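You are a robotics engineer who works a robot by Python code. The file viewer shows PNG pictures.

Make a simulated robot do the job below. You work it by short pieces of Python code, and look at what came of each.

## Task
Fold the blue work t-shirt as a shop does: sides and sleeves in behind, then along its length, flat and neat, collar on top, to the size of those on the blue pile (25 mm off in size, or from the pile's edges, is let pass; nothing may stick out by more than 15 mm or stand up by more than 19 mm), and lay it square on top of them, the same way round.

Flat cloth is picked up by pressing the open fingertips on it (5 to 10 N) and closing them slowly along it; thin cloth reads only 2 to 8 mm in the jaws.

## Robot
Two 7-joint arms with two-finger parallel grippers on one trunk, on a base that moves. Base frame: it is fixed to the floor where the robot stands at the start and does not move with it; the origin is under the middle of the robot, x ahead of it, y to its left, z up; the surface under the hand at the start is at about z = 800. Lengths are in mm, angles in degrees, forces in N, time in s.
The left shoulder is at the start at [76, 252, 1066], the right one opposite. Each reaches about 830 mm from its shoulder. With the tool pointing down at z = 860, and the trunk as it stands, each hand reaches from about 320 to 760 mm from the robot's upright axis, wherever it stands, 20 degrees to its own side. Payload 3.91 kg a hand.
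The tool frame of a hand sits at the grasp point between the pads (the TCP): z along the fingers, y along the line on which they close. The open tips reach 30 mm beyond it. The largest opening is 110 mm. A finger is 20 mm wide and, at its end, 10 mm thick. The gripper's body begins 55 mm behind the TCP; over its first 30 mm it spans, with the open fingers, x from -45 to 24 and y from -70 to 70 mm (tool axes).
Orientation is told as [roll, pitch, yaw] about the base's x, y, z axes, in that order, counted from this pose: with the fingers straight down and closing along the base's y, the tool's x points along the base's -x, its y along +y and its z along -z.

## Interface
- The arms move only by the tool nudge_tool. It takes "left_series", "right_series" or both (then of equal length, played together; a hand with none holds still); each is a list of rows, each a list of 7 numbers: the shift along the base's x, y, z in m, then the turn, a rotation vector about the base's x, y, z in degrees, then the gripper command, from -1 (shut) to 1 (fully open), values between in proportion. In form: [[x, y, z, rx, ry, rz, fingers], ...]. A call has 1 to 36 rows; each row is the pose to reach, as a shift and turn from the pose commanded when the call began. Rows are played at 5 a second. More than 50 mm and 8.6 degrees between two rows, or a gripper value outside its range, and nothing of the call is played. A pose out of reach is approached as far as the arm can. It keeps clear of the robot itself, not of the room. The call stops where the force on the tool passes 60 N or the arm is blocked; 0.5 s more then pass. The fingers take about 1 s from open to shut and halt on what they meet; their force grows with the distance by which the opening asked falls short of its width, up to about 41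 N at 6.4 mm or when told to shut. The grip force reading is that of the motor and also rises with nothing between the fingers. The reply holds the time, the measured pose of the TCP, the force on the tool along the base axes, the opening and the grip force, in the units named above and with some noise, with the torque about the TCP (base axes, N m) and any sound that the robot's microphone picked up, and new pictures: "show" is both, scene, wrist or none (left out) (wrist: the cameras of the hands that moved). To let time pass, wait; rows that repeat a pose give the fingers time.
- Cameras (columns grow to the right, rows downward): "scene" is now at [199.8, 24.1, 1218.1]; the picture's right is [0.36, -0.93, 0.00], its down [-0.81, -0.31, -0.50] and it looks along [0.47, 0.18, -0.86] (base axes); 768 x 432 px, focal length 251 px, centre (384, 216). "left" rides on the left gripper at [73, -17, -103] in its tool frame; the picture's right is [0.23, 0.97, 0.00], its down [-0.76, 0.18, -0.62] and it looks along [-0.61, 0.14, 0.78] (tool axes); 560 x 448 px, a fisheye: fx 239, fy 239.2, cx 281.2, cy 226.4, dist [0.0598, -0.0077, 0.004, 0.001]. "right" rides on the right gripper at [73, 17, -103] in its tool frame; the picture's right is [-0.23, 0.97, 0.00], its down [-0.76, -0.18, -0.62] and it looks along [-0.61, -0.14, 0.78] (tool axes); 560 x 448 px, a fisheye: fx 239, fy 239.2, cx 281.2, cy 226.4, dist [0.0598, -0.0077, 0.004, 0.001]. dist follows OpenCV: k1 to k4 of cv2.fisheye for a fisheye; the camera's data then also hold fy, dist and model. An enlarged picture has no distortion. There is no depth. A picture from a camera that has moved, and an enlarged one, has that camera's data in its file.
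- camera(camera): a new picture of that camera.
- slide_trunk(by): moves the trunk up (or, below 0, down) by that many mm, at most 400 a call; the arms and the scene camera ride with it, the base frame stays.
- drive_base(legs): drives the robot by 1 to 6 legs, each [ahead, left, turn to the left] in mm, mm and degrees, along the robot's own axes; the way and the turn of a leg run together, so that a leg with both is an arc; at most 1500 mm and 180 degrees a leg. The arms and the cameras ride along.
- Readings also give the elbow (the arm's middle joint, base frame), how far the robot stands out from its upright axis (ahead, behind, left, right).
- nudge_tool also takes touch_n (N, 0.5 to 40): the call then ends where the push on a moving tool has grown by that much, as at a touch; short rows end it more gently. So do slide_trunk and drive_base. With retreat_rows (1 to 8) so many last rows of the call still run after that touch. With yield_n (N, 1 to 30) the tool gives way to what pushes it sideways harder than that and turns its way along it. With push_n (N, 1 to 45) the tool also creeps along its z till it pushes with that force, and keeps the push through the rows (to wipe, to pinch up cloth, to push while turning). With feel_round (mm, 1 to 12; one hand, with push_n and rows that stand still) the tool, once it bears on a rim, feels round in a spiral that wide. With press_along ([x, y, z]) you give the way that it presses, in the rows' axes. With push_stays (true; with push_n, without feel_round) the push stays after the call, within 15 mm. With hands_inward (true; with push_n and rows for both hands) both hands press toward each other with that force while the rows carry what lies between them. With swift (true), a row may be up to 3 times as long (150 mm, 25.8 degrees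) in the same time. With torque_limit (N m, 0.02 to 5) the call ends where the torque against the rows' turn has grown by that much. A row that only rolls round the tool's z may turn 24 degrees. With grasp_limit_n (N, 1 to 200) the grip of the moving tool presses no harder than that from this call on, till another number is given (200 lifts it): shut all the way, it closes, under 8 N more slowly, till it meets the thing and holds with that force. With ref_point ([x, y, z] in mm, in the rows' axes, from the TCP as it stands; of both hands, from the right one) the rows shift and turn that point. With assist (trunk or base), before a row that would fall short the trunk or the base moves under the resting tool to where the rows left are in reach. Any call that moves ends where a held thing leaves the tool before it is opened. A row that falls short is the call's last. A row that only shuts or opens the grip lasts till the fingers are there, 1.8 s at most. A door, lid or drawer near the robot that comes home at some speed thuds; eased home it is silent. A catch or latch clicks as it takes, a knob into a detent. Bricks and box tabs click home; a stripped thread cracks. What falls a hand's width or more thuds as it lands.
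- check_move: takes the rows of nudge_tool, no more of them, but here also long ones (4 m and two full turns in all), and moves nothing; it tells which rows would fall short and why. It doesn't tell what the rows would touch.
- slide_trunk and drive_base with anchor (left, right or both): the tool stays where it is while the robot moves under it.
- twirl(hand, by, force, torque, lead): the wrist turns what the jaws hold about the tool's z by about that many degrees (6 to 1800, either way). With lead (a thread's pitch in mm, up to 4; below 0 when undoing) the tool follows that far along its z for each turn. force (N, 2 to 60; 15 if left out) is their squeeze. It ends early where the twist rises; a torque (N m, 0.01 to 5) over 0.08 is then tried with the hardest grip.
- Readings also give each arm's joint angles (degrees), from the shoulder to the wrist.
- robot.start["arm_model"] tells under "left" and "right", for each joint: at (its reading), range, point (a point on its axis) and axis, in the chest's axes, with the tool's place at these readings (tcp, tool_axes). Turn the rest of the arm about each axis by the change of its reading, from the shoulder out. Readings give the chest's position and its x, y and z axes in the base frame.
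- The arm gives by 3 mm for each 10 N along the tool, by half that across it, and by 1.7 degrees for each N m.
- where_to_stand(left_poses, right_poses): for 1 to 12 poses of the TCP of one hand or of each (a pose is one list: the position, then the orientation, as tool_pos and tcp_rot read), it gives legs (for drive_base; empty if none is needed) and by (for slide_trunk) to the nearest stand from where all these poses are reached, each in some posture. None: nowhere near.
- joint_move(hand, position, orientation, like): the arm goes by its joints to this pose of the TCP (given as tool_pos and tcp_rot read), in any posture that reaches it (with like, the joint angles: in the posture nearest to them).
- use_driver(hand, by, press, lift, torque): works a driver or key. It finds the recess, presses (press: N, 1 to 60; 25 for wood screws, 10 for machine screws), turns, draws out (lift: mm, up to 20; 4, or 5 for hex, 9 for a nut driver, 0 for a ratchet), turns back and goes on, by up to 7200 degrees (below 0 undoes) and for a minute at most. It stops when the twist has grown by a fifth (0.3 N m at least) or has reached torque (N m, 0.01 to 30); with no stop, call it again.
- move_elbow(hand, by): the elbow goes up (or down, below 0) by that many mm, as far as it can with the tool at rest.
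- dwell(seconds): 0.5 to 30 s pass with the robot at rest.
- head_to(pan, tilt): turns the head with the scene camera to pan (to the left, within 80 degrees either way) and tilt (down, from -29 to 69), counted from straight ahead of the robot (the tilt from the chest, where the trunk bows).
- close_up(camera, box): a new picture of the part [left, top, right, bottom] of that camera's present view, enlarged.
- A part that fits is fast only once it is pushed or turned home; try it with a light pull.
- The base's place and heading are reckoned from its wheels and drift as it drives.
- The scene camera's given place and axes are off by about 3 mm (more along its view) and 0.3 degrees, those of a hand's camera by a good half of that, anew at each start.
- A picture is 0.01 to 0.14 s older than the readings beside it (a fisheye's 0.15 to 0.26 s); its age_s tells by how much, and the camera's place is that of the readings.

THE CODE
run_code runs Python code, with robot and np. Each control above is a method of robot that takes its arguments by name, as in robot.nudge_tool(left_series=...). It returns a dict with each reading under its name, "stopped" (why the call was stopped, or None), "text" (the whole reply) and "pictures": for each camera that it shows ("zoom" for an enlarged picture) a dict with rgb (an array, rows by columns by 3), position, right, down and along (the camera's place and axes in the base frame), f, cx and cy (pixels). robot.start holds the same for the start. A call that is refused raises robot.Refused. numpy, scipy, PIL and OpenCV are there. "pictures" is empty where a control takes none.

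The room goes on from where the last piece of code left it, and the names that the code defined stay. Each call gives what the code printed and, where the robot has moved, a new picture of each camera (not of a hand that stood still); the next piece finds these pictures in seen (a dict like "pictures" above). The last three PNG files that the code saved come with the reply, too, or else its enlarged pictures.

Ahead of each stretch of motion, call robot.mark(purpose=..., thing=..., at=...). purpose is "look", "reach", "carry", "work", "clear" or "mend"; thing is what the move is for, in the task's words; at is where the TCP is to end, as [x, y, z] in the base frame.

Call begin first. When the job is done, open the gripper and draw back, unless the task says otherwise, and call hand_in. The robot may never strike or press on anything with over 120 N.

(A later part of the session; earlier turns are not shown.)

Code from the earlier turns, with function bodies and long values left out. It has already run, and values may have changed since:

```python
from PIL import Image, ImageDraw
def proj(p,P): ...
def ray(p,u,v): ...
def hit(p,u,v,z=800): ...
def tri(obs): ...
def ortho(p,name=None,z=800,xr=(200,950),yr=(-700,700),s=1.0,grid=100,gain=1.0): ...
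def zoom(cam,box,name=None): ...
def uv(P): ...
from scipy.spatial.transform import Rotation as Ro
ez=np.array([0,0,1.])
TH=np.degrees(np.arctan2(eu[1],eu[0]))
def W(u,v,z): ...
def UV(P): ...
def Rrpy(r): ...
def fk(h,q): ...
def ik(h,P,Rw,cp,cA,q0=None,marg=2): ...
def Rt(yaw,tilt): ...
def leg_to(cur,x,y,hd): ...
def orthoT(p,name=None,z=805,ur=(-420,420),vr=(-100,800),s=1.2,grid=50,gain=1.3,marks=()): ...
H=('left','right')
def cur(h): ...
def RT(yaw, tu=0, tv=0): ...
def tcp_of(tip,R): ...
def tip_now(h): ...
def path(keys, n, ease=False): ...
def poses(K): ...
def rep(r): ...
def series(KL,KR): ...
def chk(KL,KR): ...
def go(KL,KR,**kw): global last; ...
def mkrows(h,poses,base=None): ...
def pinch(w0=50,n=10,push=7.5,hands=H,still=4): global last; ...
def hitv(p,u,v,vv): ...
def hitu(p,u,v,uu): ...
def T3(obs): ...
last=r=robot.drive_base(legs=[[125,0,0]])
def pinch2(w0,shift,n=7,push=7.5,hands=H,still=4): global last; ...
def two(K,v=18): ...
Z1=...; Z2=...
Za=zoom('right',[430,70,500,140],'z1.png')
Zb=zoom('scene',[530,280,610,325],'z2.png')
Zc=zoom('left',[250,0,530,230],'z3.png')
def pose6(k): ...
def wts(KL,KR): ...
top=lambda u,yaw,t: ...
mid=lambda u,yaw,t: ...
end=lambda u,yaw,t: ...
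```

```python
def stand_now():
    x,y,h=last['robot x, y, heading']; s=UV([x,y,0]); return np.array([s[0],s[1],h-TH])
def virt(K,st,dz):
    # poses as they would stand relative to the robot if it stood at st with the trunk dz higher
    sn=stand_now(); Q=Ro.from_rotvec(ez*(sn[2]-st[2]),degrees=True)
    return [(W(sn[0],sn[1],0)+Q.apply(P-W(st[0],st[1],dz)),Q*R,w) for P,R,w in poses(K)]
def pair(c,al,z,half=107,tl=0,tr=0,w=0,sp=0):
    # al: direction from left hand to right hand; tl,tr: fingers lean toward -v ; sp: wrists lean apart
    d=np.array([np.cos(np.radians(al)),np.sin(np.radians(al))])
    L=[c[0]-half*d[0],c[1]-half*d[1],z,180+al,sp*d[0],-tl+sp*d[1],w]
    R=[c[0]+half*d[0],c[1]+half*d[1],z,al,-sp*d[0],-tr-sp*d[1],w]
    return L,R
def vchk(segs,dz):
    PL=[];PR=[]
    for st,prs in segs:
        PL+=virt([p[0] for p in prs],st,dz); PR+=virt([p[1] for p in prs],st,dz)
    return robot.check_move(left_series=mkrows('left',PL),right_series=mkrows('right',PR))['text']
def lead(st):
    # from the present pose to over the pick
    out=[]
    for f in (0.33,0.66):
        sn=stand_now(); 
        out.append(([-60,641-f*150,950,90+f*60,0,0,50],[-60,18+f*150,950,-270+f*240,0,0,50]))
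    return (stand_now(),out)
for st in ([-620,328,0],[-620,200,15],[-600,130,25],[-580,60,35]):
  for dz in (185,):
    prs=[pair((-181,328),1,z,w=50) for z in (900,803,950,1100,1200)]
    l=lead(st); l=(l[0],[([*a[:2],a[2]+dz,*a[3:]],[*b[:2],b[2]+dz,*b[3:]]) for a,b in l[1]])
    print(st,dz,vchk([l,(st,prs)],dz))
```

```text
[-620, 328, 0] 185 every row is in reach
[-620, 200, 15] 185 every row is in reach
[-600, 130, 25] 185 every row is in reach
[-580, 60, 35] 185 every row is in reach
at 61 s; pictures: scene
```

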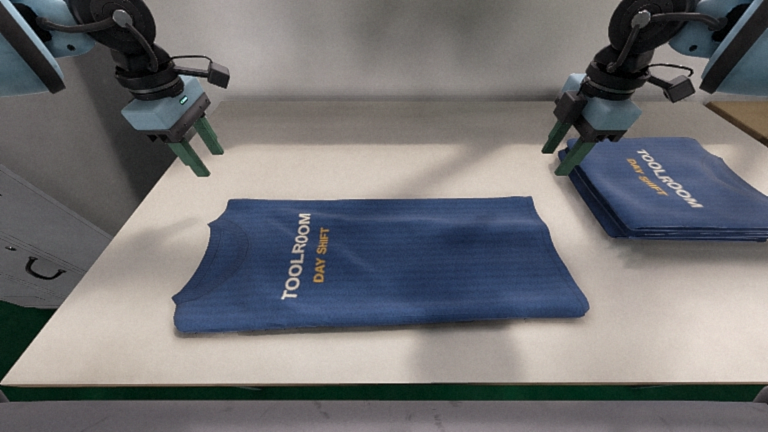

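```python
dz=185
def lead2(dz):
    l=lead(None); return (l[0],[([*a[:2],a[2]+dz,*a[3:]],[*b[:2],b[2]+dz,*b[3:]]) for a,b in l[1]])
stA=stand_now()
pick=[pair((-181,328),1,z,w=50) for z in (900,803,1200)]
rot=[pair((-181,328),a,1228) for a in (-30,-60,-90,-120)]
print(vchk([lead2(dz),(stA,pick+rot)],dz))
def lay(tl=(15,25,35),tr=(0,10,30)):
    return [pair((-22,v),-180,z,tl=a,tr=b) for (v,z),a,b in zip(((-480,1228),(-290,1050),(-140,875)),tl,tr)]
for st in ([-550,-300,0],[-550,-250,-15],[-550,-200,-25],[-550,-280,-25],[-520,-250,-25],[-520,-180,-35],[-520,-250,-35]):
    print(st,vchk([lead2(dz),(stA,pick[2:]+rot),(st,lay())],dz))
```

```text
every row is in reach
[-550, -300, 0] left hand would fall short: row 8, 9 (row 8: the arm would meet the robot's body; short by 102.0 mm and 21.0 degrees; another posture of the arm reaches the last pose; with assist the robot looks for a place from which the rows are in reach)
right hand would fall short: row 10 (row 10: the arm would meet the robot's body; short by 142.0 mm and 13.0 degrees; no clear posture reaches the last pose from here; it does with the base 0.0 mm ahead and 100.0 to the left; it does with the tool turned by [30.0, -5.0, 0.0] degrees about the base axes; with assist the robot looks for a place from which the rows are in reach)
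[-550, -250, -15] left hand would fall short: row 8 (row 8: the arm would meet the robot's body; short by 34.0 mm and 7.0 degrees; another posture of the arm reaches the last pose; with assist the robot looks for a place from which the rows are in reach)
right hand would fall short: row 10 (row 10: the arm would meet the robot's body; short by 214.0 mm and 20.0 degrees; no clear posture reaches the last pose from here; it does with the base 0.0 mm ahead and 200.0 to the left; with assist the robot looks for a place from which the rows are in reach)
[-550, -200, -25] left hand would fall short: row 8 (row 8: the arm would meet the robot's body; short by 13.0 mm and 2.0 degrees; another posture of the arm reaches the last pose; with assist the robot looks for a place from which the rows are in reach)
right hand would fall short: row 10 (row 10: the arm would meet the robot's body; short by 225.0 mm and 22.0 degrees; no clear posture reaches the last pose from here; it does with the base 0.0 mm ahead and 200.0 to the left; with assist the robot looks for a place from which the rows are in reach)
[-550, -280, -25] right hand would fall short: row 9, 10 (row 9: the arm would meet the robot's body; short by 55.0 mm and 2.0 degrees; no clear posture reaches the last pose from here; it does with the base 0.0 mm ahead and 300.0 to the left; with assist the robot looks for a place from which the rows are in reach)
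[-520, -250, -25] right hand would fall short: row 9, 10 (row 9: the arm would meet the robot's body; short by 44.0 mm and 2.0 degrees; no clear posture reaches the last pose from here; it does with the base 0.0 mm ahead and 200.0 to the left; with assist the robot looks for a place from which the rows are in reach)
[-520, -180, -35] right hand would fall short: row 9, 10 (row 9: the arm would meet the robot's body; short by 51.0 mm and 2.0 degrees; no clear posture reaches the last pose from here; it does with the base 0.0 mm ahead and 200.0 to the left; with assist the robot looks for a place from which the rows are in reach)
[-520, -250, -35] right hand would fall short: row 9, 10 (row 9: the arm would meet the robot's body; short by 119.0 mm and 5.0 degrees; no clear posture reaches the last pose from here; it does with the base 0.0 mm ahead and 300.0 to the left and the trunk moved by 150.0; with assist the robot looks for a place from which the rows are in reach)
at 61 s; pictures: scene
```

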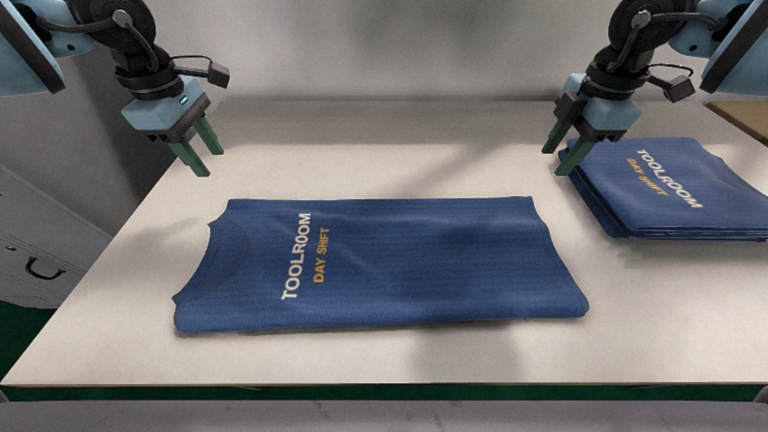

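```python
import re,time
def layp(s,uc=-22):
    v=np.interp(s,[0,.15,.5,.85,1],[-480,-425,-297,-180,-140]); z=np.interp(s,[0,.15,.5,.85,1],[1228,1178,1055,930,875])
    return pair((uc,v),-180,z,tl=np.interp(s,[0,1],[20,38]),tr=np.interp(s,[0,.4,1],[0,8,36]))
SS=np.linspace(0,1,9)
def fails(t,off):
    o={}
    for h in H:
        m=re.search(h+r' hand would fall short: row ([\d, ]+)',t); o[h]=[int(x)-off-1 for x in m.group(1).split(',') if x.strip()] if m else []
    return o
pre=[lead2(dz),(stA,[pair((-181,328),-120,1228)])]
t0=time.time()
for u0 in (-560,-520):
  for hd in (0,-15,-30):
    for v0 in (-450,-350,-250,-150,-50,50):
        st=[u0,v0,hd]
        try:
            f=fails(vchk(pre+[(st,[layp(s) for s in SS])],dz),3)
            print(st,''.join('.' if (i not in f['left'] and i not in f['right']) else ('B' if i in f['left'] and i in f['right'] else 'L' if i in f['left'] else 'R') for i in range(9)))
        except Exception as e: print(st,e)
print(time.time()-t0)
```

```text
[-560, -450, 0] ....RRRBB
[-560, -350, 0] LL....RRB
[-560, -250, 0] LLL....RR
[-560, -150, 0] LLLLL....
[-560, -50, 0] LLLLLLL..
[-560, 50, 0] LLLLLLLLL
[-560, -450, -15] ..RRRRRRB
[-560, -350, -15] ....RRRRR
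[-560, -250, -15] L....RRRR
[-560, -150, -15] LLL....RR
[-560, -50, -15] LLLL.....
[-560, 50, -15] LLLLLLL..
[-560, -450, -30] RRRRRRRBB
[-560, -350, -30] .RRRRRRRR
[-560, -250, -30] ....RRRRR
[-560, -150, -30] L....RRRR
[-560, -50, -30] LLL....RR
[-560, 50, -30] LLLL.....
[-520, -450, 0] ....RRRRB
[-520, -350, 0] L.....RRR
[-520, -250, 0] LLL....RR
[-520, -150, 0] LLLL.....
[-520, -50, 0] LLLLLL...
[-520, 50, 0] BLLLLLLLL
[-520, -450, -15] ..RRRRRRB
[-520, -350, -15] ....RRRRR
[-520, -250, -15] ......RRR
[-520, -150, -15] LL.....RR
[-520, -50, -15] LLLL.....
[-520, 50, -15] LLLLLL...
[-520, -450, -30] RRRRRRRRB
[-520, -350, -30] ..RRRRRRB
[-520, -250, -30] ....RRRRR
[-520, -150, -30] ......RRR
[-520, -50, -30] LL.....RR
[-520, 50, -30] LLLL.....
94.0572361946106
at 61 s; pictures: scene
```

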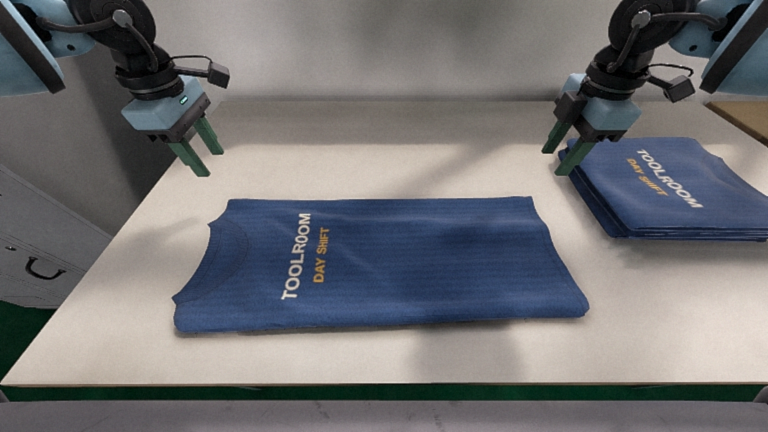

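```python
print('close pair test:',vchk([lead2(dz),(stA,[pair((-181,328),1,900,half=h_,w=50) for h_ in (107,95,85,75,65)])],dz))
robot.mark(purpose='reach',thing='blue work t-shirt',at=list(W(-287,328,860)))
last=r=robot.slide_trunk(by=180); rep(r)
print(r['chest position'],r['chest axes'],r['trunk travel left (down, up)'],r['stands out'],stand_now())
Zt=zoom('right',[400,100,560,400],'z1.png')
```

```text
close pair test: every row is in reach
stopped None t 63.8
left tip [ -59.   642.  1098.5] rot [0.5, 0.0, 80.7] F(uvz) [-0.1 -0.2  0.7] w 50.4 g 0.1 q [105.5, 37.2, -90.8, 64.9, -86.3, 95.8, -62.2]
right tip [ -58.3   18.2 1098.8] rot [0.2, -0.3, 81.2] F(uvz) [-0.1 -0.1  0.4] w 49.7 g 0.1 q [108.2, 37.0, -95.9, 64.9, -82.7, 93.1, 117.3]
[45.6, 202.5, 1257.8] [[0.976, -0.1576, -0.1506], [0.1594, 0.9872, 0.0], [0.1486, -0.0239, 0.9886]] [-508.0, 6.0] [630.0, 280.0, 500.0, 500.0] [-630.3  331.1   -0.3]
at 64 s; pictures: scene, right, left, z1.png
```

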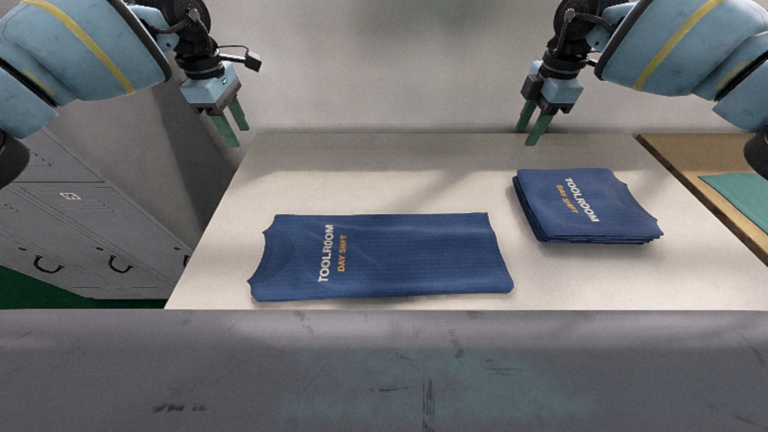

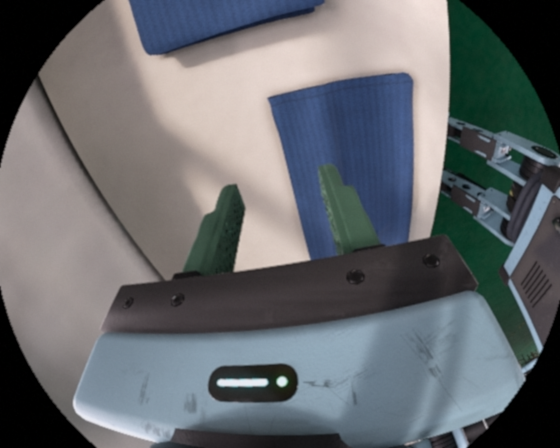

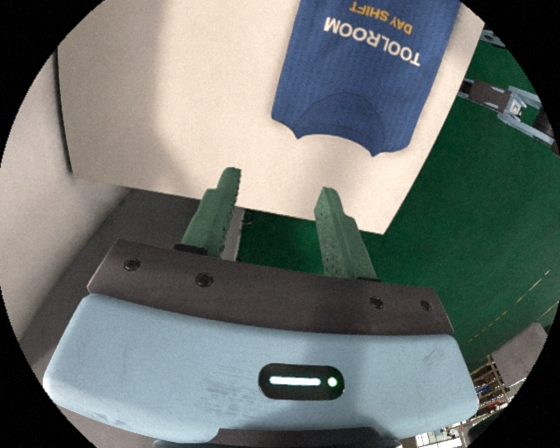

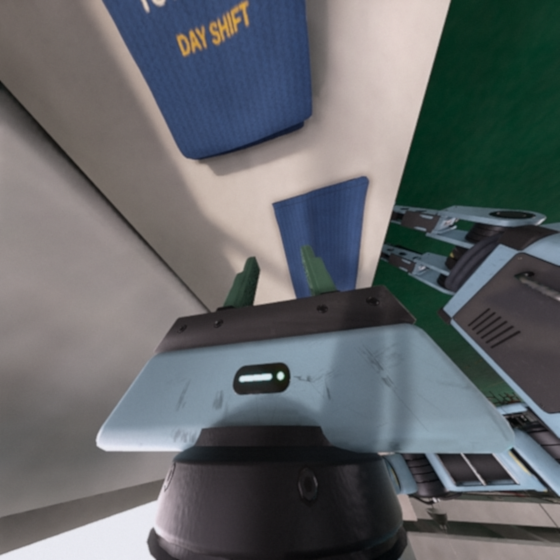

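```python
import glob
print(sorted(glob.glob('pics/*'))[-14:])
sn=stand_now()
print('scene cam',UV(seen['scene']['position'])-[sn[0],sn[1],0],seen['scene']['along'])
R2=seen['right']
for nm,(a,b) in dict(chestcorner=(439,312),hipfront=(445,275),hipfront2=(468,248),thighR=(420,228),thighL=(405,272),thightop=(455,228)).items():
    print(nm,[hitv(Zt,a,b,sn[1]+dv)-[sn[0],sn[1],0] for dv in (-200,-140,-80,0,100)])
im=Image.open(sorted(glob.glob('pics/*right*'))[-1]); print(im.info)
Image.fromarray(Zt['rgb'][150:450,360:560]).resize((800,1200),Image.BICUBIC).save('z1.png')
```

```text
['pics/151_left.json', 'pics/151_left.png', 'pics/151_right.json', 'pics/151_right.png', 'pics/151_scene.json', 'pics/151_scene.png', 'pics/154_zoom.json', 'pics/154_zoom.png', 'pics/155_left.json', 'pics/155_left.png', 'pics/155_right.json', 'pics/155_right.png', 'pics/155_scene.json', 'pics/155_scene.png']
scene cam [  92.4   -1.8 1430.8] [ 0.6 -0.1 -0.8]
chestcorner [array([ 379.6, -200. , 1123.1]), array([ 322.8, -140. , 1088.4]), array([ 266. ,  -80. , 1053.6]), array([ 190.2,    0. , 1007.2]), array([ 95.6, 100. , 949.3])]
hipfront [array([ 317.3, -200. , 1059.2]), array([ 240.5, -140. , 1003.8]), array([163.6, -80. , 948.4]), array([ 61.1,   0. , 874.6]), array([-66.9, 100. , 782.4])]
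hipfront2 [array([ 227.4, -200. ,  999.6]), array([ 121.7, -140. ,  925.1]), array([ 15.9, -80. , 850.6]), array([-125.1,    0. ,  751.3]), array([-301.4,  100. ,  627.1])]
thighR [array([ 221.9, -200. ,  883. ]), array([ 114.3, -140. ,  770.9]), array([  6.8, -80. , 658.8]), array([-136.6,    0. ,  509.4]), array([-315.9,  100. ,  322.6])]
thighL [array([ 361.8, -200. , 1036.6]), array([ 299.3, -140. ,  974. ]), array([236.8, -80. , 911.3]), array([153.4,   0. , 827.9]), array([ 49.2, 100. , 723.5])]
thightop [array([ 174.2, -200. ,  917.3]), array([  51.2, -140. ,  816.2]), array([-71.7, -80. , 715.2]), array([-235.6,    0. ,  580.5]), array([-440.5,  100. ,  412.1])]
{}
at 64 s; pictures: z1.png
```

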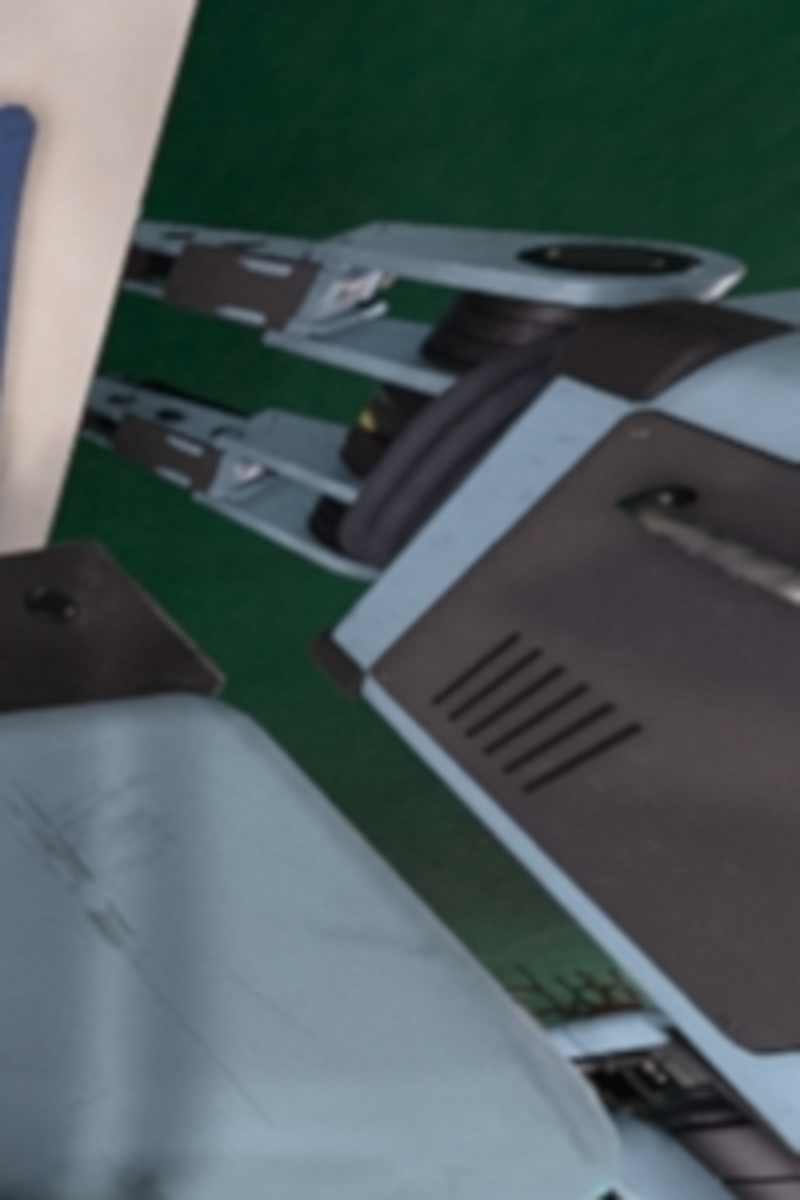

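```python
def sym(pa,pb):
    best=None
    for w in range(20,260,2):
        A=hitv(Zt,*pa,sn[1]-w); B=hitv(Zt,*pb,sn[1]+w); e=np.hypot(A[0]-B[0],A[2]-B[2])
        if best is None or e<best[0]: best=(round(e,1),w,A-[sn[0],sn[1],0])
    return best
print('outer low',sym((439,211),(410,274)),'inner low',sym((427,234),(420,258)),'motor',sym((466,238),(437,279)))
print('outer plate hip',[hitv(Zt,512,214,sn[1]-w)-[sn[0],sn[1],0] for w in (150,170,190)])
dz=0
stA=stand_now()
def lead3(): return (stand_now(),[([-60,641-f*150,1100,90+f*60,0,0,50],[-60,18+f*150,1100,-270+f*240,0,0,50]) for f in (0.33,0.66)])
for st in (stA,[-590,200,15],[-570,130,25]):
    print(st,vchk([lead3(),(st,[pair((-181,328),1,z,w=50) for z in (900,803,950,1100,1200)])],0))
pre=[lead3(),(stA,[pair((-200,328),-120,1228)])]
for u0,hd,v0 in ((-500,0,-450),(-500,0,-350),(-500,0,-250),(-500,0,-150),(-500,-15,-350),(-500,-15,-250),(-500,-15,-150),(-500,-15,-50),(-540,-30,-250),(-540,-30,-150),(-540,-30,-50),(-540,-30,50)):
    st=[u0,v0,hd]
    f=fails(vchk(pre+[(st,[layp(s) for s in SS])],dz),3)
    print(st,''.join('.' if (i not in f['left'] and i not in f['right']) else ('B' if i in f['left'] and i in f['right'] else 'L' if i in f['left'] else 'R') for i in range(9)))
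```

```text
outer low (np.float64(5.8), 150, array([  -7.5, -150. ,  688.5])) inner low (np.float64(15.1), 58, array([-10.8, -58. , 682. ])) motor (np.float64(2.4), 90, array([-12.8, -90. , 809.1]))
outer plate hip [array([ -85.6, -150. ,  817.8]), array([ -31.3, -170. ,  852.8]), array([  22.9, -190. ,  887.7])]
[-630.3  331.1   -0.3] right hand would fall short: row 4 (row 4: the arm would meet the robot's body; short by 14.0 mm and 0.0 degrees; another posture of the arm reaches the last pose; with assist the robot looks for a place from which the rows are in reach)
[-590, 200, 15] every row is in reach
[-570, 130, 25] every row is in reach
[-500, -450, 0] ....RRRBB
[-500, -350, 0] LL....RRB
[-500, -250, 0] LLL....RR
[-500, -150, 0] LLLLL....
[-500, -350, -15] ....RRRRR
[-500, -250, -15] LL....RRR
[-500, -150, -15] LLL.....R
[-500, -50, -15] LLLLL....
[-540, -250, -30] ....RRRRR
[-540, -150, -30] LL....RRR
[-540, -50, -30] LLLL...RR
[-540, 50, -30] LLLLLL...
at 64 s; pictures: scene
```

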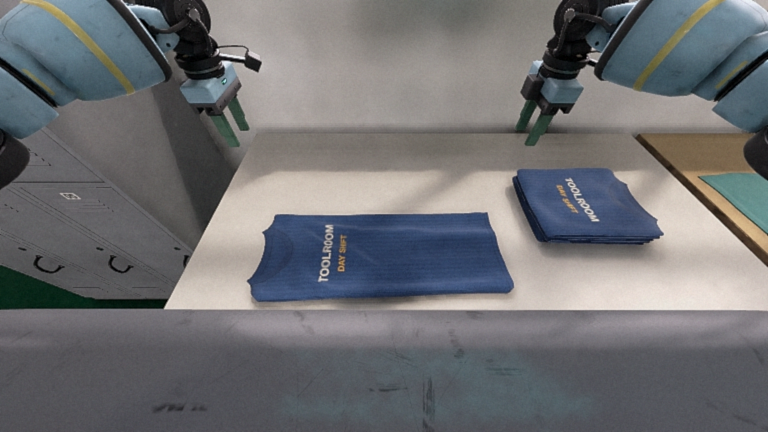

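```python
def drive_to(st,**kw):
    global last
    T=W(st[0],st[1],0); leg=leg_to(last['robot x, y, heading'],T[0],T[1],TH+st[2]); print('leg',np.array(leg))
    r=robot.drive_base(legs=[leg],**kw); last=r; rep(r); print('stand',stand_now()); return r
robot.mark(purpose='reach',thing='blue work t-shirt',at=list(W(-286,326,860)))
r=drive_to([-575,135,25])
S3=r['pictures']['scene']
orthoT(S3,'o1.png',z=812,ur=(-420,200),vr=(-500,800),s=1);
```

```text
leg [  12.1 -205.    25.3]
stopped None t 66.3
left tip [-193.3  660.5 1099.5] rot [0.3, 0.0, 106.0] F(uvz) [-0.2 -0.  -0.2] w 50.4 g 0.0 q [105.5, 37.2, -90.8, 65.0, -86.3, 95.7, -62.2]
right tip [  72.9   95.4 1100.1] rot [0.1, -0.2, 106.5] F(uvz) [-0.2  0.1  0. ] w 49.7 g 0.1 q [108.2, 37.2, -95.9, 65.2, -82.7, 93.1, 117.4]
stand [-576.3  131.1   25.5]
at 66 s; pictures: scene, right, left, o1.png
```

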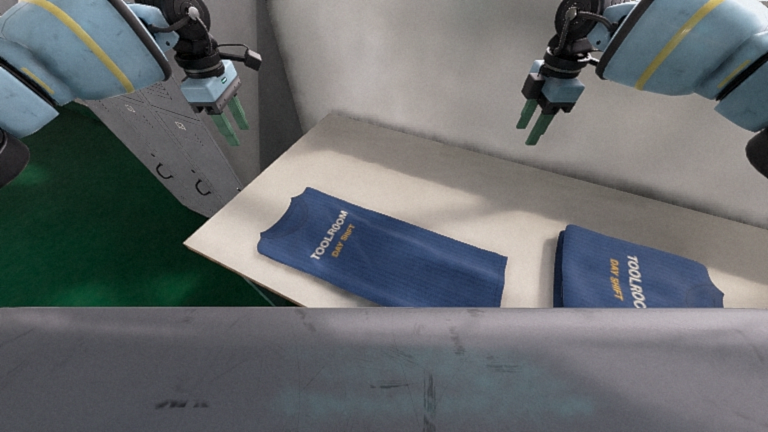

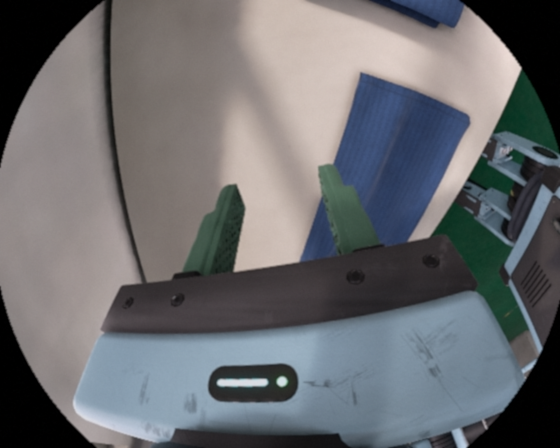

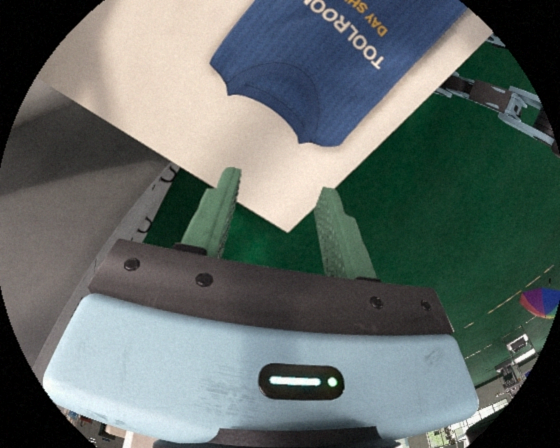

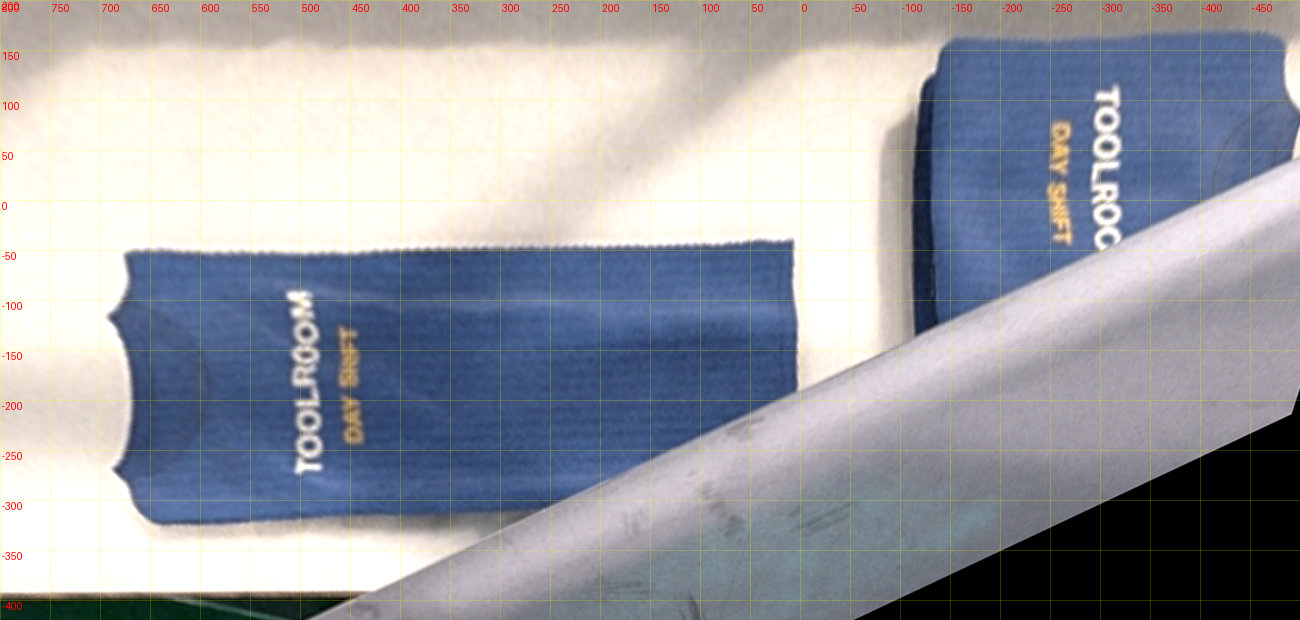

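```python
L,Rr=pair((-182,331),1.3,840,half=106,w=52)
KL=path([[*tip_now('left'),115.5,0,0,50],[-270,440,940,165,0,0,52],[-286,345,875,181.3,0,0,52],L],[21,7,3])
KR=path([[*tip_now('right'),-244.5,0,0,50],[-45,270,940,-68,0,0,52],[-72,325,875,-10,0,0,52],Rr],[21,7,3])
t=chk(KL,KR)
if 'every row' in t:
    robot.mark(purpose='reach',thing='blue work t-shirt',at=list(W(L[0],L[1],870)))
    r=go(KL,KR,show='both'); p=r['pictures']
    orthoT(p['left'],'o1.png',z=815,ur=(-340,-20),vr=(150,520),s=2,grid=20,gain=1,marks=[L,Rr])
    orthoT(p['right'],'o2.png',z=815,ur=(-340,-20),vr=(150,520),s=2,grid=20,gain=1,marks=[L,Rr])
    zoom('scene',[250,130,520,310],'z1.png')
```

```text
every row is in reach
stopped None t 73.1
left tip [-287.1  327.1  839.9] rot [0.1, 0.0, 172.0] F(uvz) [ 0.2  0.6 -0.4] w 50.4 g 0.1 q [78.8, 21.8, -102.1, 105.0, -113.2, 76.7, 63.7]
right tip [-75.4 332.2 839.5] rot [0.2, -0.1, -7.9] F(uvz) [ 0.  -0.3  0.5] w 52.6 g 0.1 q [82.9, 2.1, -100.9, 49.5, -94.9, 71.2, -106.4]
at 73 s; pictures: scene, right, left, o1.png, o2.png, z1.png
```

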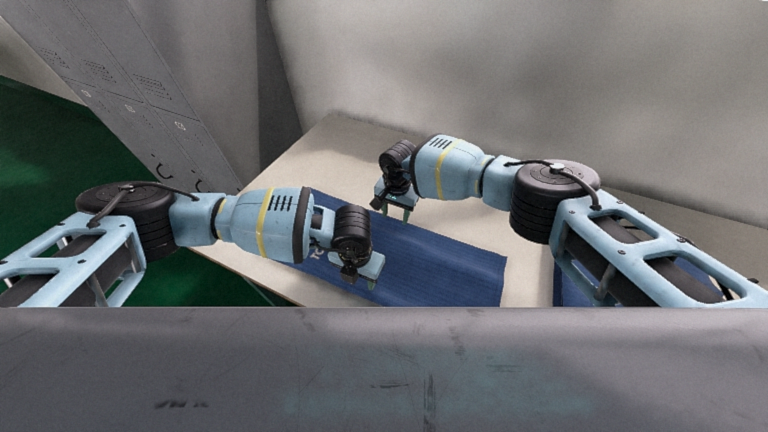

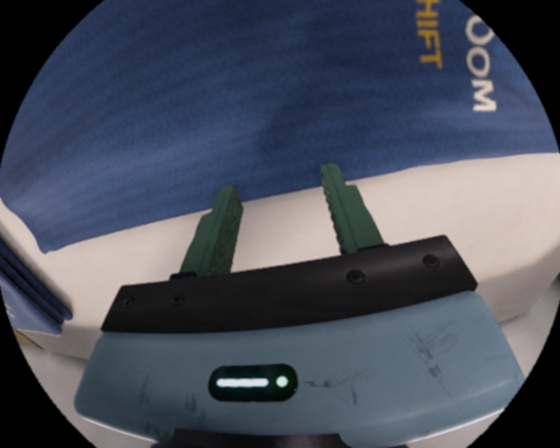

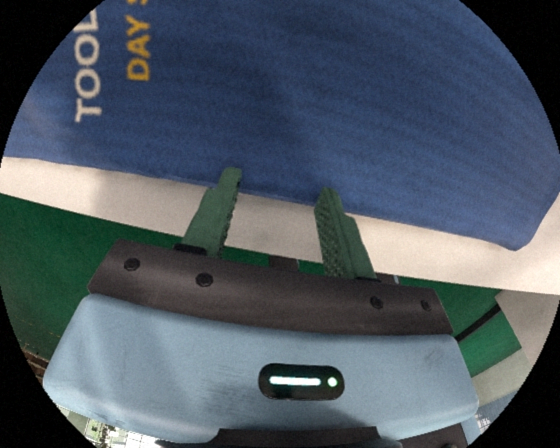

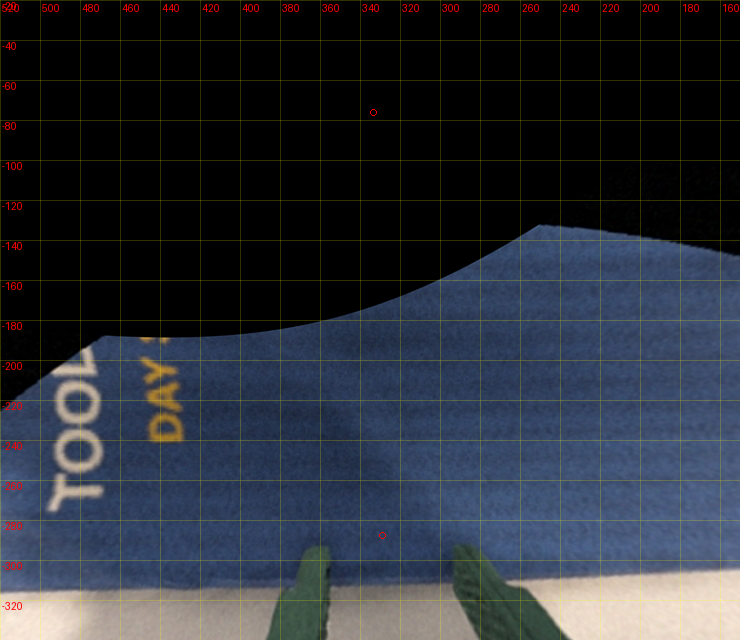

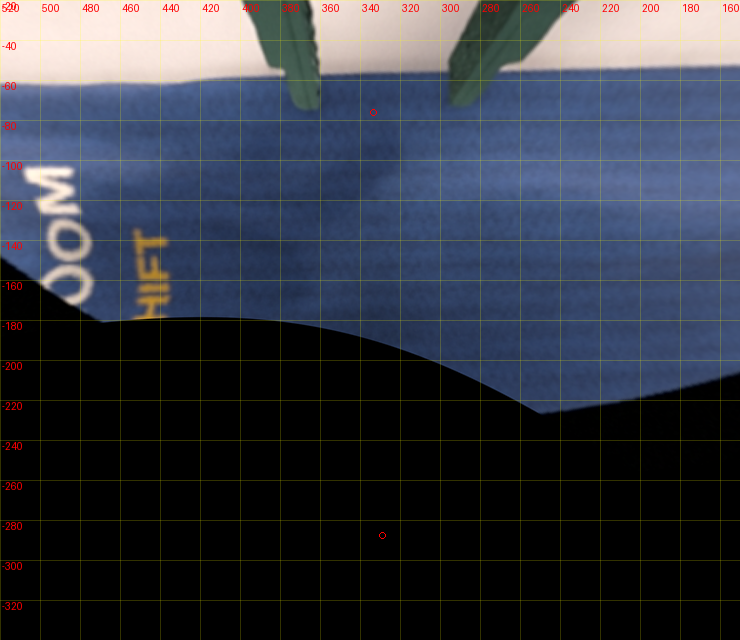

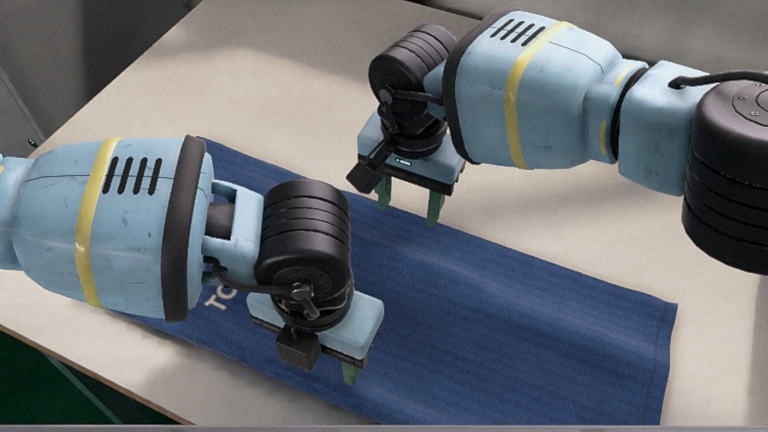

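```python
hf=UV(hit(seen['right'],45,251,813)); hn=UV(hit(seen['left'],519,250,812)); print(hf,hn)
print('text', UV(hit(seen['right'],496,110,820)), UV(hit(seen['left'],76,120,817)))
L=[-286,327.5,803,181.3,0,0,52]; Rr=[-80,332.5,803,1.3,0,0,52]
robot.mark(purpose='reach',thing='blue work t-shirt',at=list(W(-286,328,833)))
KL=path([[*tip_now('left'),181.3,0,0,52],[*L[:2],815,*L[3:]],[*L[:2],804.5,*L[3:]]],[2,3])
KR=path([[*tip_now('right'),1.3,0,0,52],[*Rr[:2],815,*Rr[3:]],[*Rr[:2],804.5,*Rr[3:]]],[2,3])
r=go(KL,KR)
robot.mark(purpose='work',thing='blue work t-shirt',at=list(W(-286,328,833)))
ws=[52]*4+list(np.linspace(52,16,7)[1:])+[0,0,0]
rows=[[0,0,0,0,0,0,float(w/55-1)] for w in ws]
last=r=robot.nudge_tool(left_series=rows,right_series=rows,push_n=8,show='both'); rep(r)
zoom('right',[190,90,370,260],'z1.png'); zoom('left',[190,90,370,260],'z2.png');
```

```text
[-47.9   4.6 813. ] [-300.7  -11.2  812. ]
text [-105.   503.7  820. ] [-273.6  493.2  817. ]
stopped None t 74.7
left tip [-286.2  327.7  804.8] rot [0.1, 0.1, 172.5] F(uvz) [0.3 1.1 0.8] w 50.4 g 0.1 q [75.5, 20.7, -103.6, 100.7, -116.2, 73.7, 62.8]
right tip [-80.1 332.8 804.7] rot [-0.3, 0.0, -7.9] F(uvz) [-0.5 -0.3  1.2] w 51.6 g 0.1 q [79.3, -1.0, -101.7, 43.0, -95.6, 68.7, -109.0]
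stopped None t 83.5
left tip [-285.8  326.6  803. ] rot [-0.1, 0.2, 172.0] F(uvz) [0.6 1.  8.2] w 8.5 g 17.7 q [75.3, 20.4, -103.7, 100.3, -116.6, 73.8, 62.5]
right tip [-79.7 333.2 803.3] rot [-0.2, -0.1, -7.9] F(uvz) [-0.9 -0.8  8.2] w 8.1 g 14.2 q [79.0, -1.3, -101.6, 42.3, -95.6, 68.5, -109.4]
at 84 s; pictures: scene, right, left, z1.png, z2.png
```

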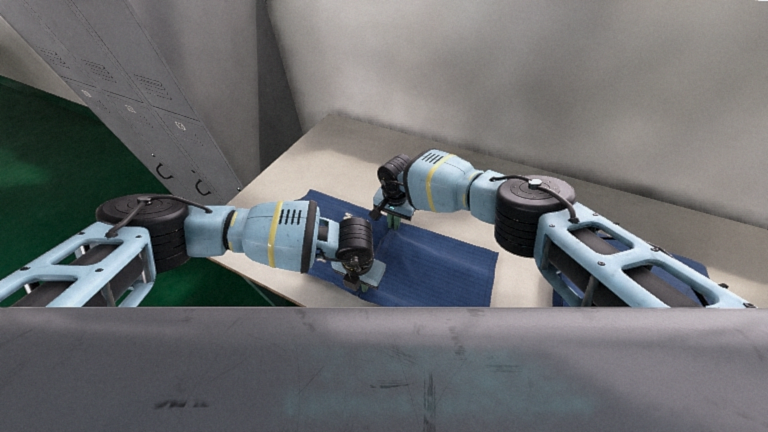

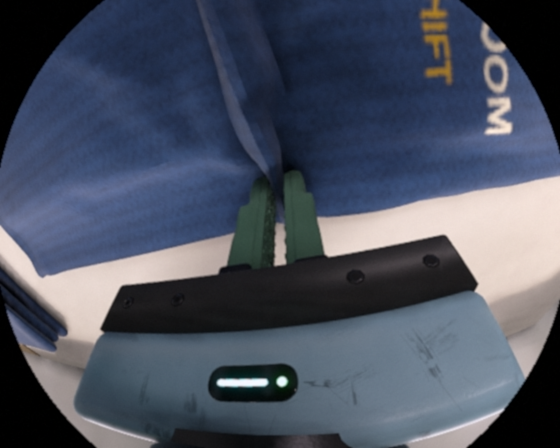

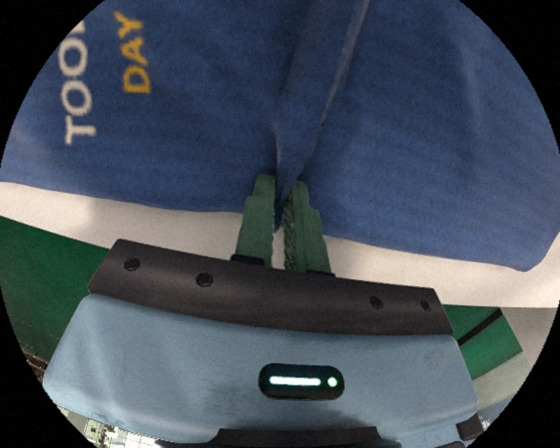

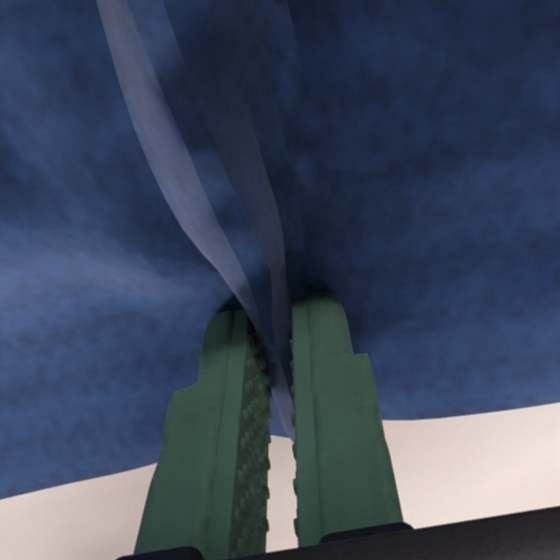

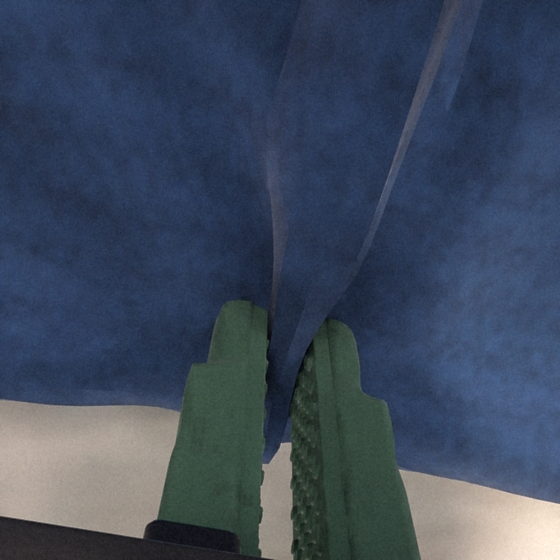

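```python
robot.mark(purpose='work',thing='blue work t-shirt',at=list(W(-286,328,1230)))
l0,r0=tip_now('left'),tip_now('right')
KL=path([[*l0,181.3,0,0,0],[l0[0]-.5,l0[1],830,181.3,0,0,0],[l0[0]-1,l0[1],1170,181.3,0,0,0],[l0[0]-1,l0[1],1200,181.3,0,0,0]],[3,16,3])
KR=path([[*r0,1.3,0,0,0],[r0[0]+.5,r0[1],830,1.3,0,0,0],[r0[0]+1,r0[1],1170,1.3,0,0,0],[r0[0]+1,r0[1],1200,1.3,0,0,0]],[3,16,3])
t=chk(KL,KR)
if 'every row' in t:
    r=go(KL,KR,show='both')
    zoom('scene',[220,60,520,310],'z1.png')
```

```text
every row is in reach
stopped None t 88.5
left tip [-287.   328.1 1196.8] rot [0.0, -0.4, 172.5] F(uvz) [ 0.5  0.8 -1.3] w 8.2 g 16.6 q [116.9, 22.8, -81.6, 108.1, -68.7, 99.1, 64.7]
right tip [ -78.8  332.8 1195.9] rot [0.1, 0.2, -7.9] F(uvz) [-0.3  0.1 -0.4] w 7.9 g 13.4 q [114.0, 4.8, -86.5, 55.5, -79.6, 102.4, -103.7]
at 89 s; pictures: scene, right, left, z1.png
```

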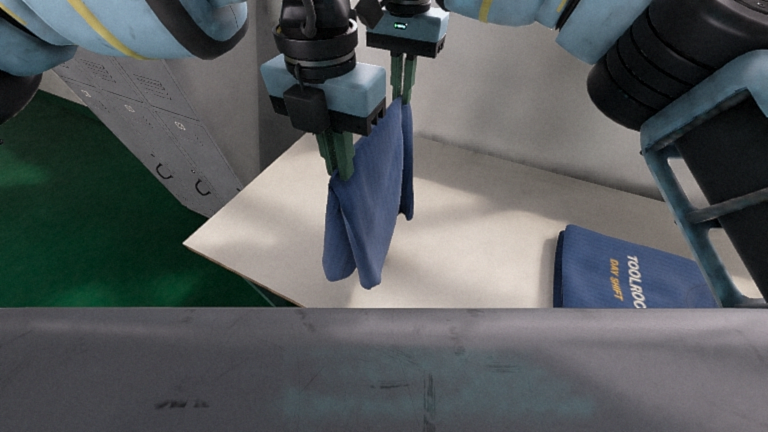

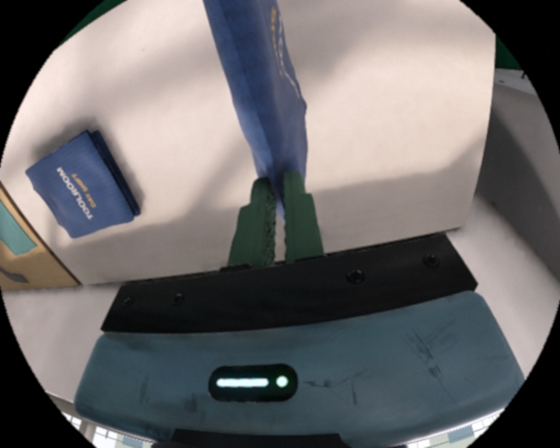

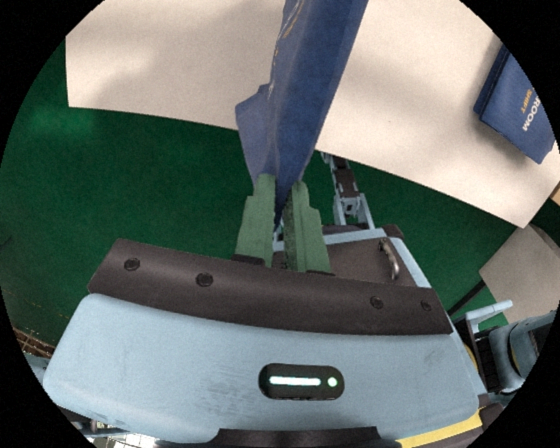

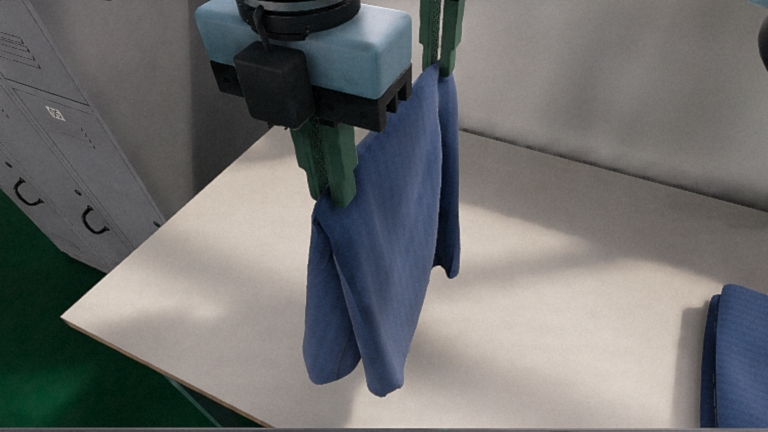

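```python
Zk=zoom('left',[420,150,560,350],'z1.png')
Lc=seen['left']
for nm,(a,b) in dict(c1=(479,270),c2=(526,228),c3=(505,305),leg=(452,310),tabcorner=(526,226)).items():
    print(nm,[UV(hit(Lc,a,b,z)) for z in (0,450,800)])
Zp=zoom('right',[10,115,160,255],'z2.png')
Zq=zoom('scene',[540,210,730,310],'z3.png')
```

```text
c1 [array([-1288.7, -2178. ,     0. ]), array([ -925.4, -1323.5,   450. ]), array([-642.9, -658.9,  800. ])]
c2 [array([ -627.6, -2358.5,    -0. ]), array([ -488. , -1442.9,   450. ]), array([-379.5, -730.8,  800. ])]
c3 [array([-1881.1, -3721.6,     0. ]), array([-1317.3, -2344.7,   450. ]), array([ -878.8, -1273.8,   800. ])]
leg [array([-2043. , -2465.2,     0. ]), array([-1424.4, -1513.5,   450. ]), array([-943.3, -773.3,  800. ])]
tabcorner [array([ -608.3, -2328.4,     0. ]), array([ -475.3, -1423. ,   450. ]), array([-371.8, -718.8,  800. ])]
at 89 s; pictures: z1.png, z2.png, z3.png
```

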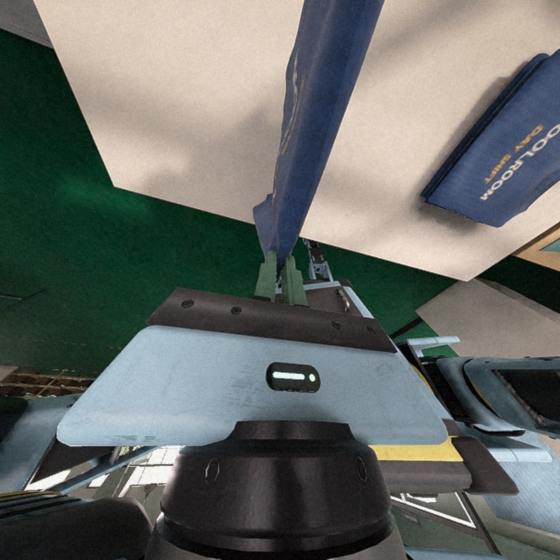

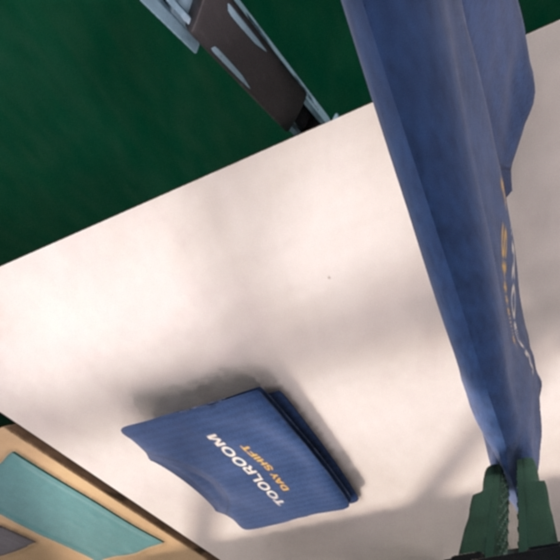

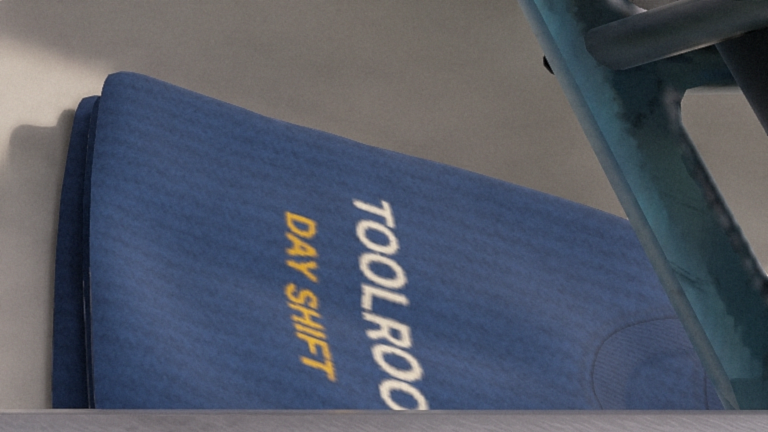

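```python
HALF=104.2
def layp(s,uc=-21,al=-179):
    v=np.interp(s,[0,.15,.5,.85,1],[-480,-425,-297,-180,-140]); z=np.interp(s,[0,.15,.5,.85,1],[1235,1178,1055,930,878])
    return pair((uc,v),al,z,half=HALF,tl=np.interp(s,[0,1],[25,40]),tr=np.interp(s,[0,.5,1],[0,6,32]))
stA=stand_now()
rotA=[pair((-183,330),a,1230,half=HALF) for a in (-30,-65,-100)]
for st in ([-505,-300,-22],[-505,-250,-22],[-505,-200,-22],[-505,-100,-22],[-505,-50,-22],[-505,0,-22],[-490,-100,-12]):
    f=fails(vchk([(stA,rotA),(st,[layp(s) for s in SS])],0),3)
    print(st,''.join('.' if (i not in f['left'] and i not in f['right']) else ('B' if i in f['left'] and i in f['right'] else 'L' if i in f['left'] else 'R') for i in range(-3,9)))
```

```text
[-505, -300, -22] ........RRRR
[-505, -250, -22] .........RRR
[-505, -200, -22] ...L.....RRR
[-505, -100, -22] ...LLL.....R
[-505, -50, -22] ...LLLL....R
[-505, 0, -22] ...LLLLL....
[-490, -100, -12] ...LLLL.....
at 89 s; pictures: scene
```

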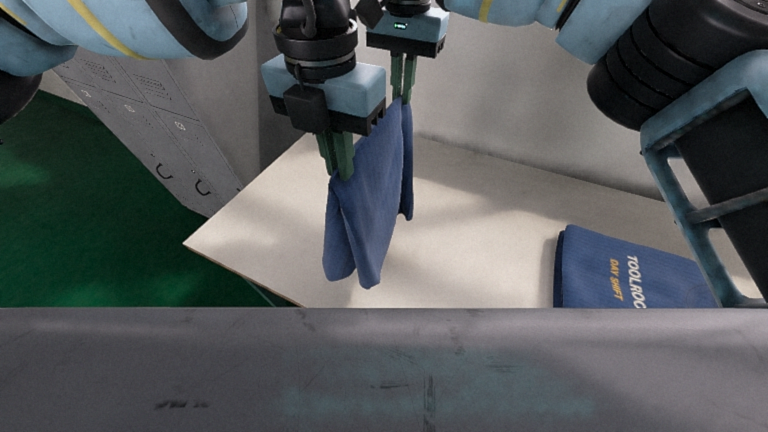

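```python
B1=np.array([-505,-260,-22.]); stA=stand_now(); da=stA[2]-B1[2]; a=np.radians(da); Q2=np.array([[np.cos(a),-np.sin(a)],[np.sin(a),np.cos(a)]])
cE=stA[:2]+Q2@(np.array([-21,-480])-B1[:2]); alE=-179+da; lean=Q2@np.array([0,-25.])
l0,r0=tip_now('left'),tip_now('right'); c0=(l0+r0)/2; print(cE,alE,lean,np.linalg.norm(l0-r0)/2)
KL=[];KR=[]
n=30
for i in range(1,n+1):
    x=i/n; f=0.5*x+0.5*(3*x*x-2*x**3)
    L,Rr=pair(c0[:2]+(cE-c0[:2])*f,1.3+(alE-1.3)*f,c0[2]+(1240-c0[2])*min(1,f*1.5),half=HALF)
    g=max(0,(f-0.4)/0.6); L[4],L[5]=lean*g
    KL.append(L);KR.append(Rr)
t=chk(KL,KR)
if 'every row' in t:
    robot.mark(purpose='carry',thing='blue work t-shirt',at=list(W(-21,-480,1270)))
    r=go(KL,KR,show='both')
    zoom('scene',[220,20,560,310],'z1.png')
```

```text
[-86.9 339.2] -131.4722654270503 [ 18.4 -16.9] 104.13347332918133
every row is in reach
stopped None t 95.9
left tip [ -18.5  416.3 1239.8] rot [-25.0, 0.5, 39.3] F(uvz) [-1.8 -1.8  0. ] w 7.2 g 12.6 q [112.2, 2.6, -76.8, 34.6, -79.6, 88.2, -121.5]
right tip [-156.4  261.1 1240. ] rot [-0.2, -0.1, -140.3] F(uvz) [ 0.2  0.3 -0.9] w 6.6 g 8.1 q [127.1, 19.1, -94.2, 85.6, -63.3, 97.1, 43.6]
at 97 s; pictures: scene, right, left, z1.png
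```

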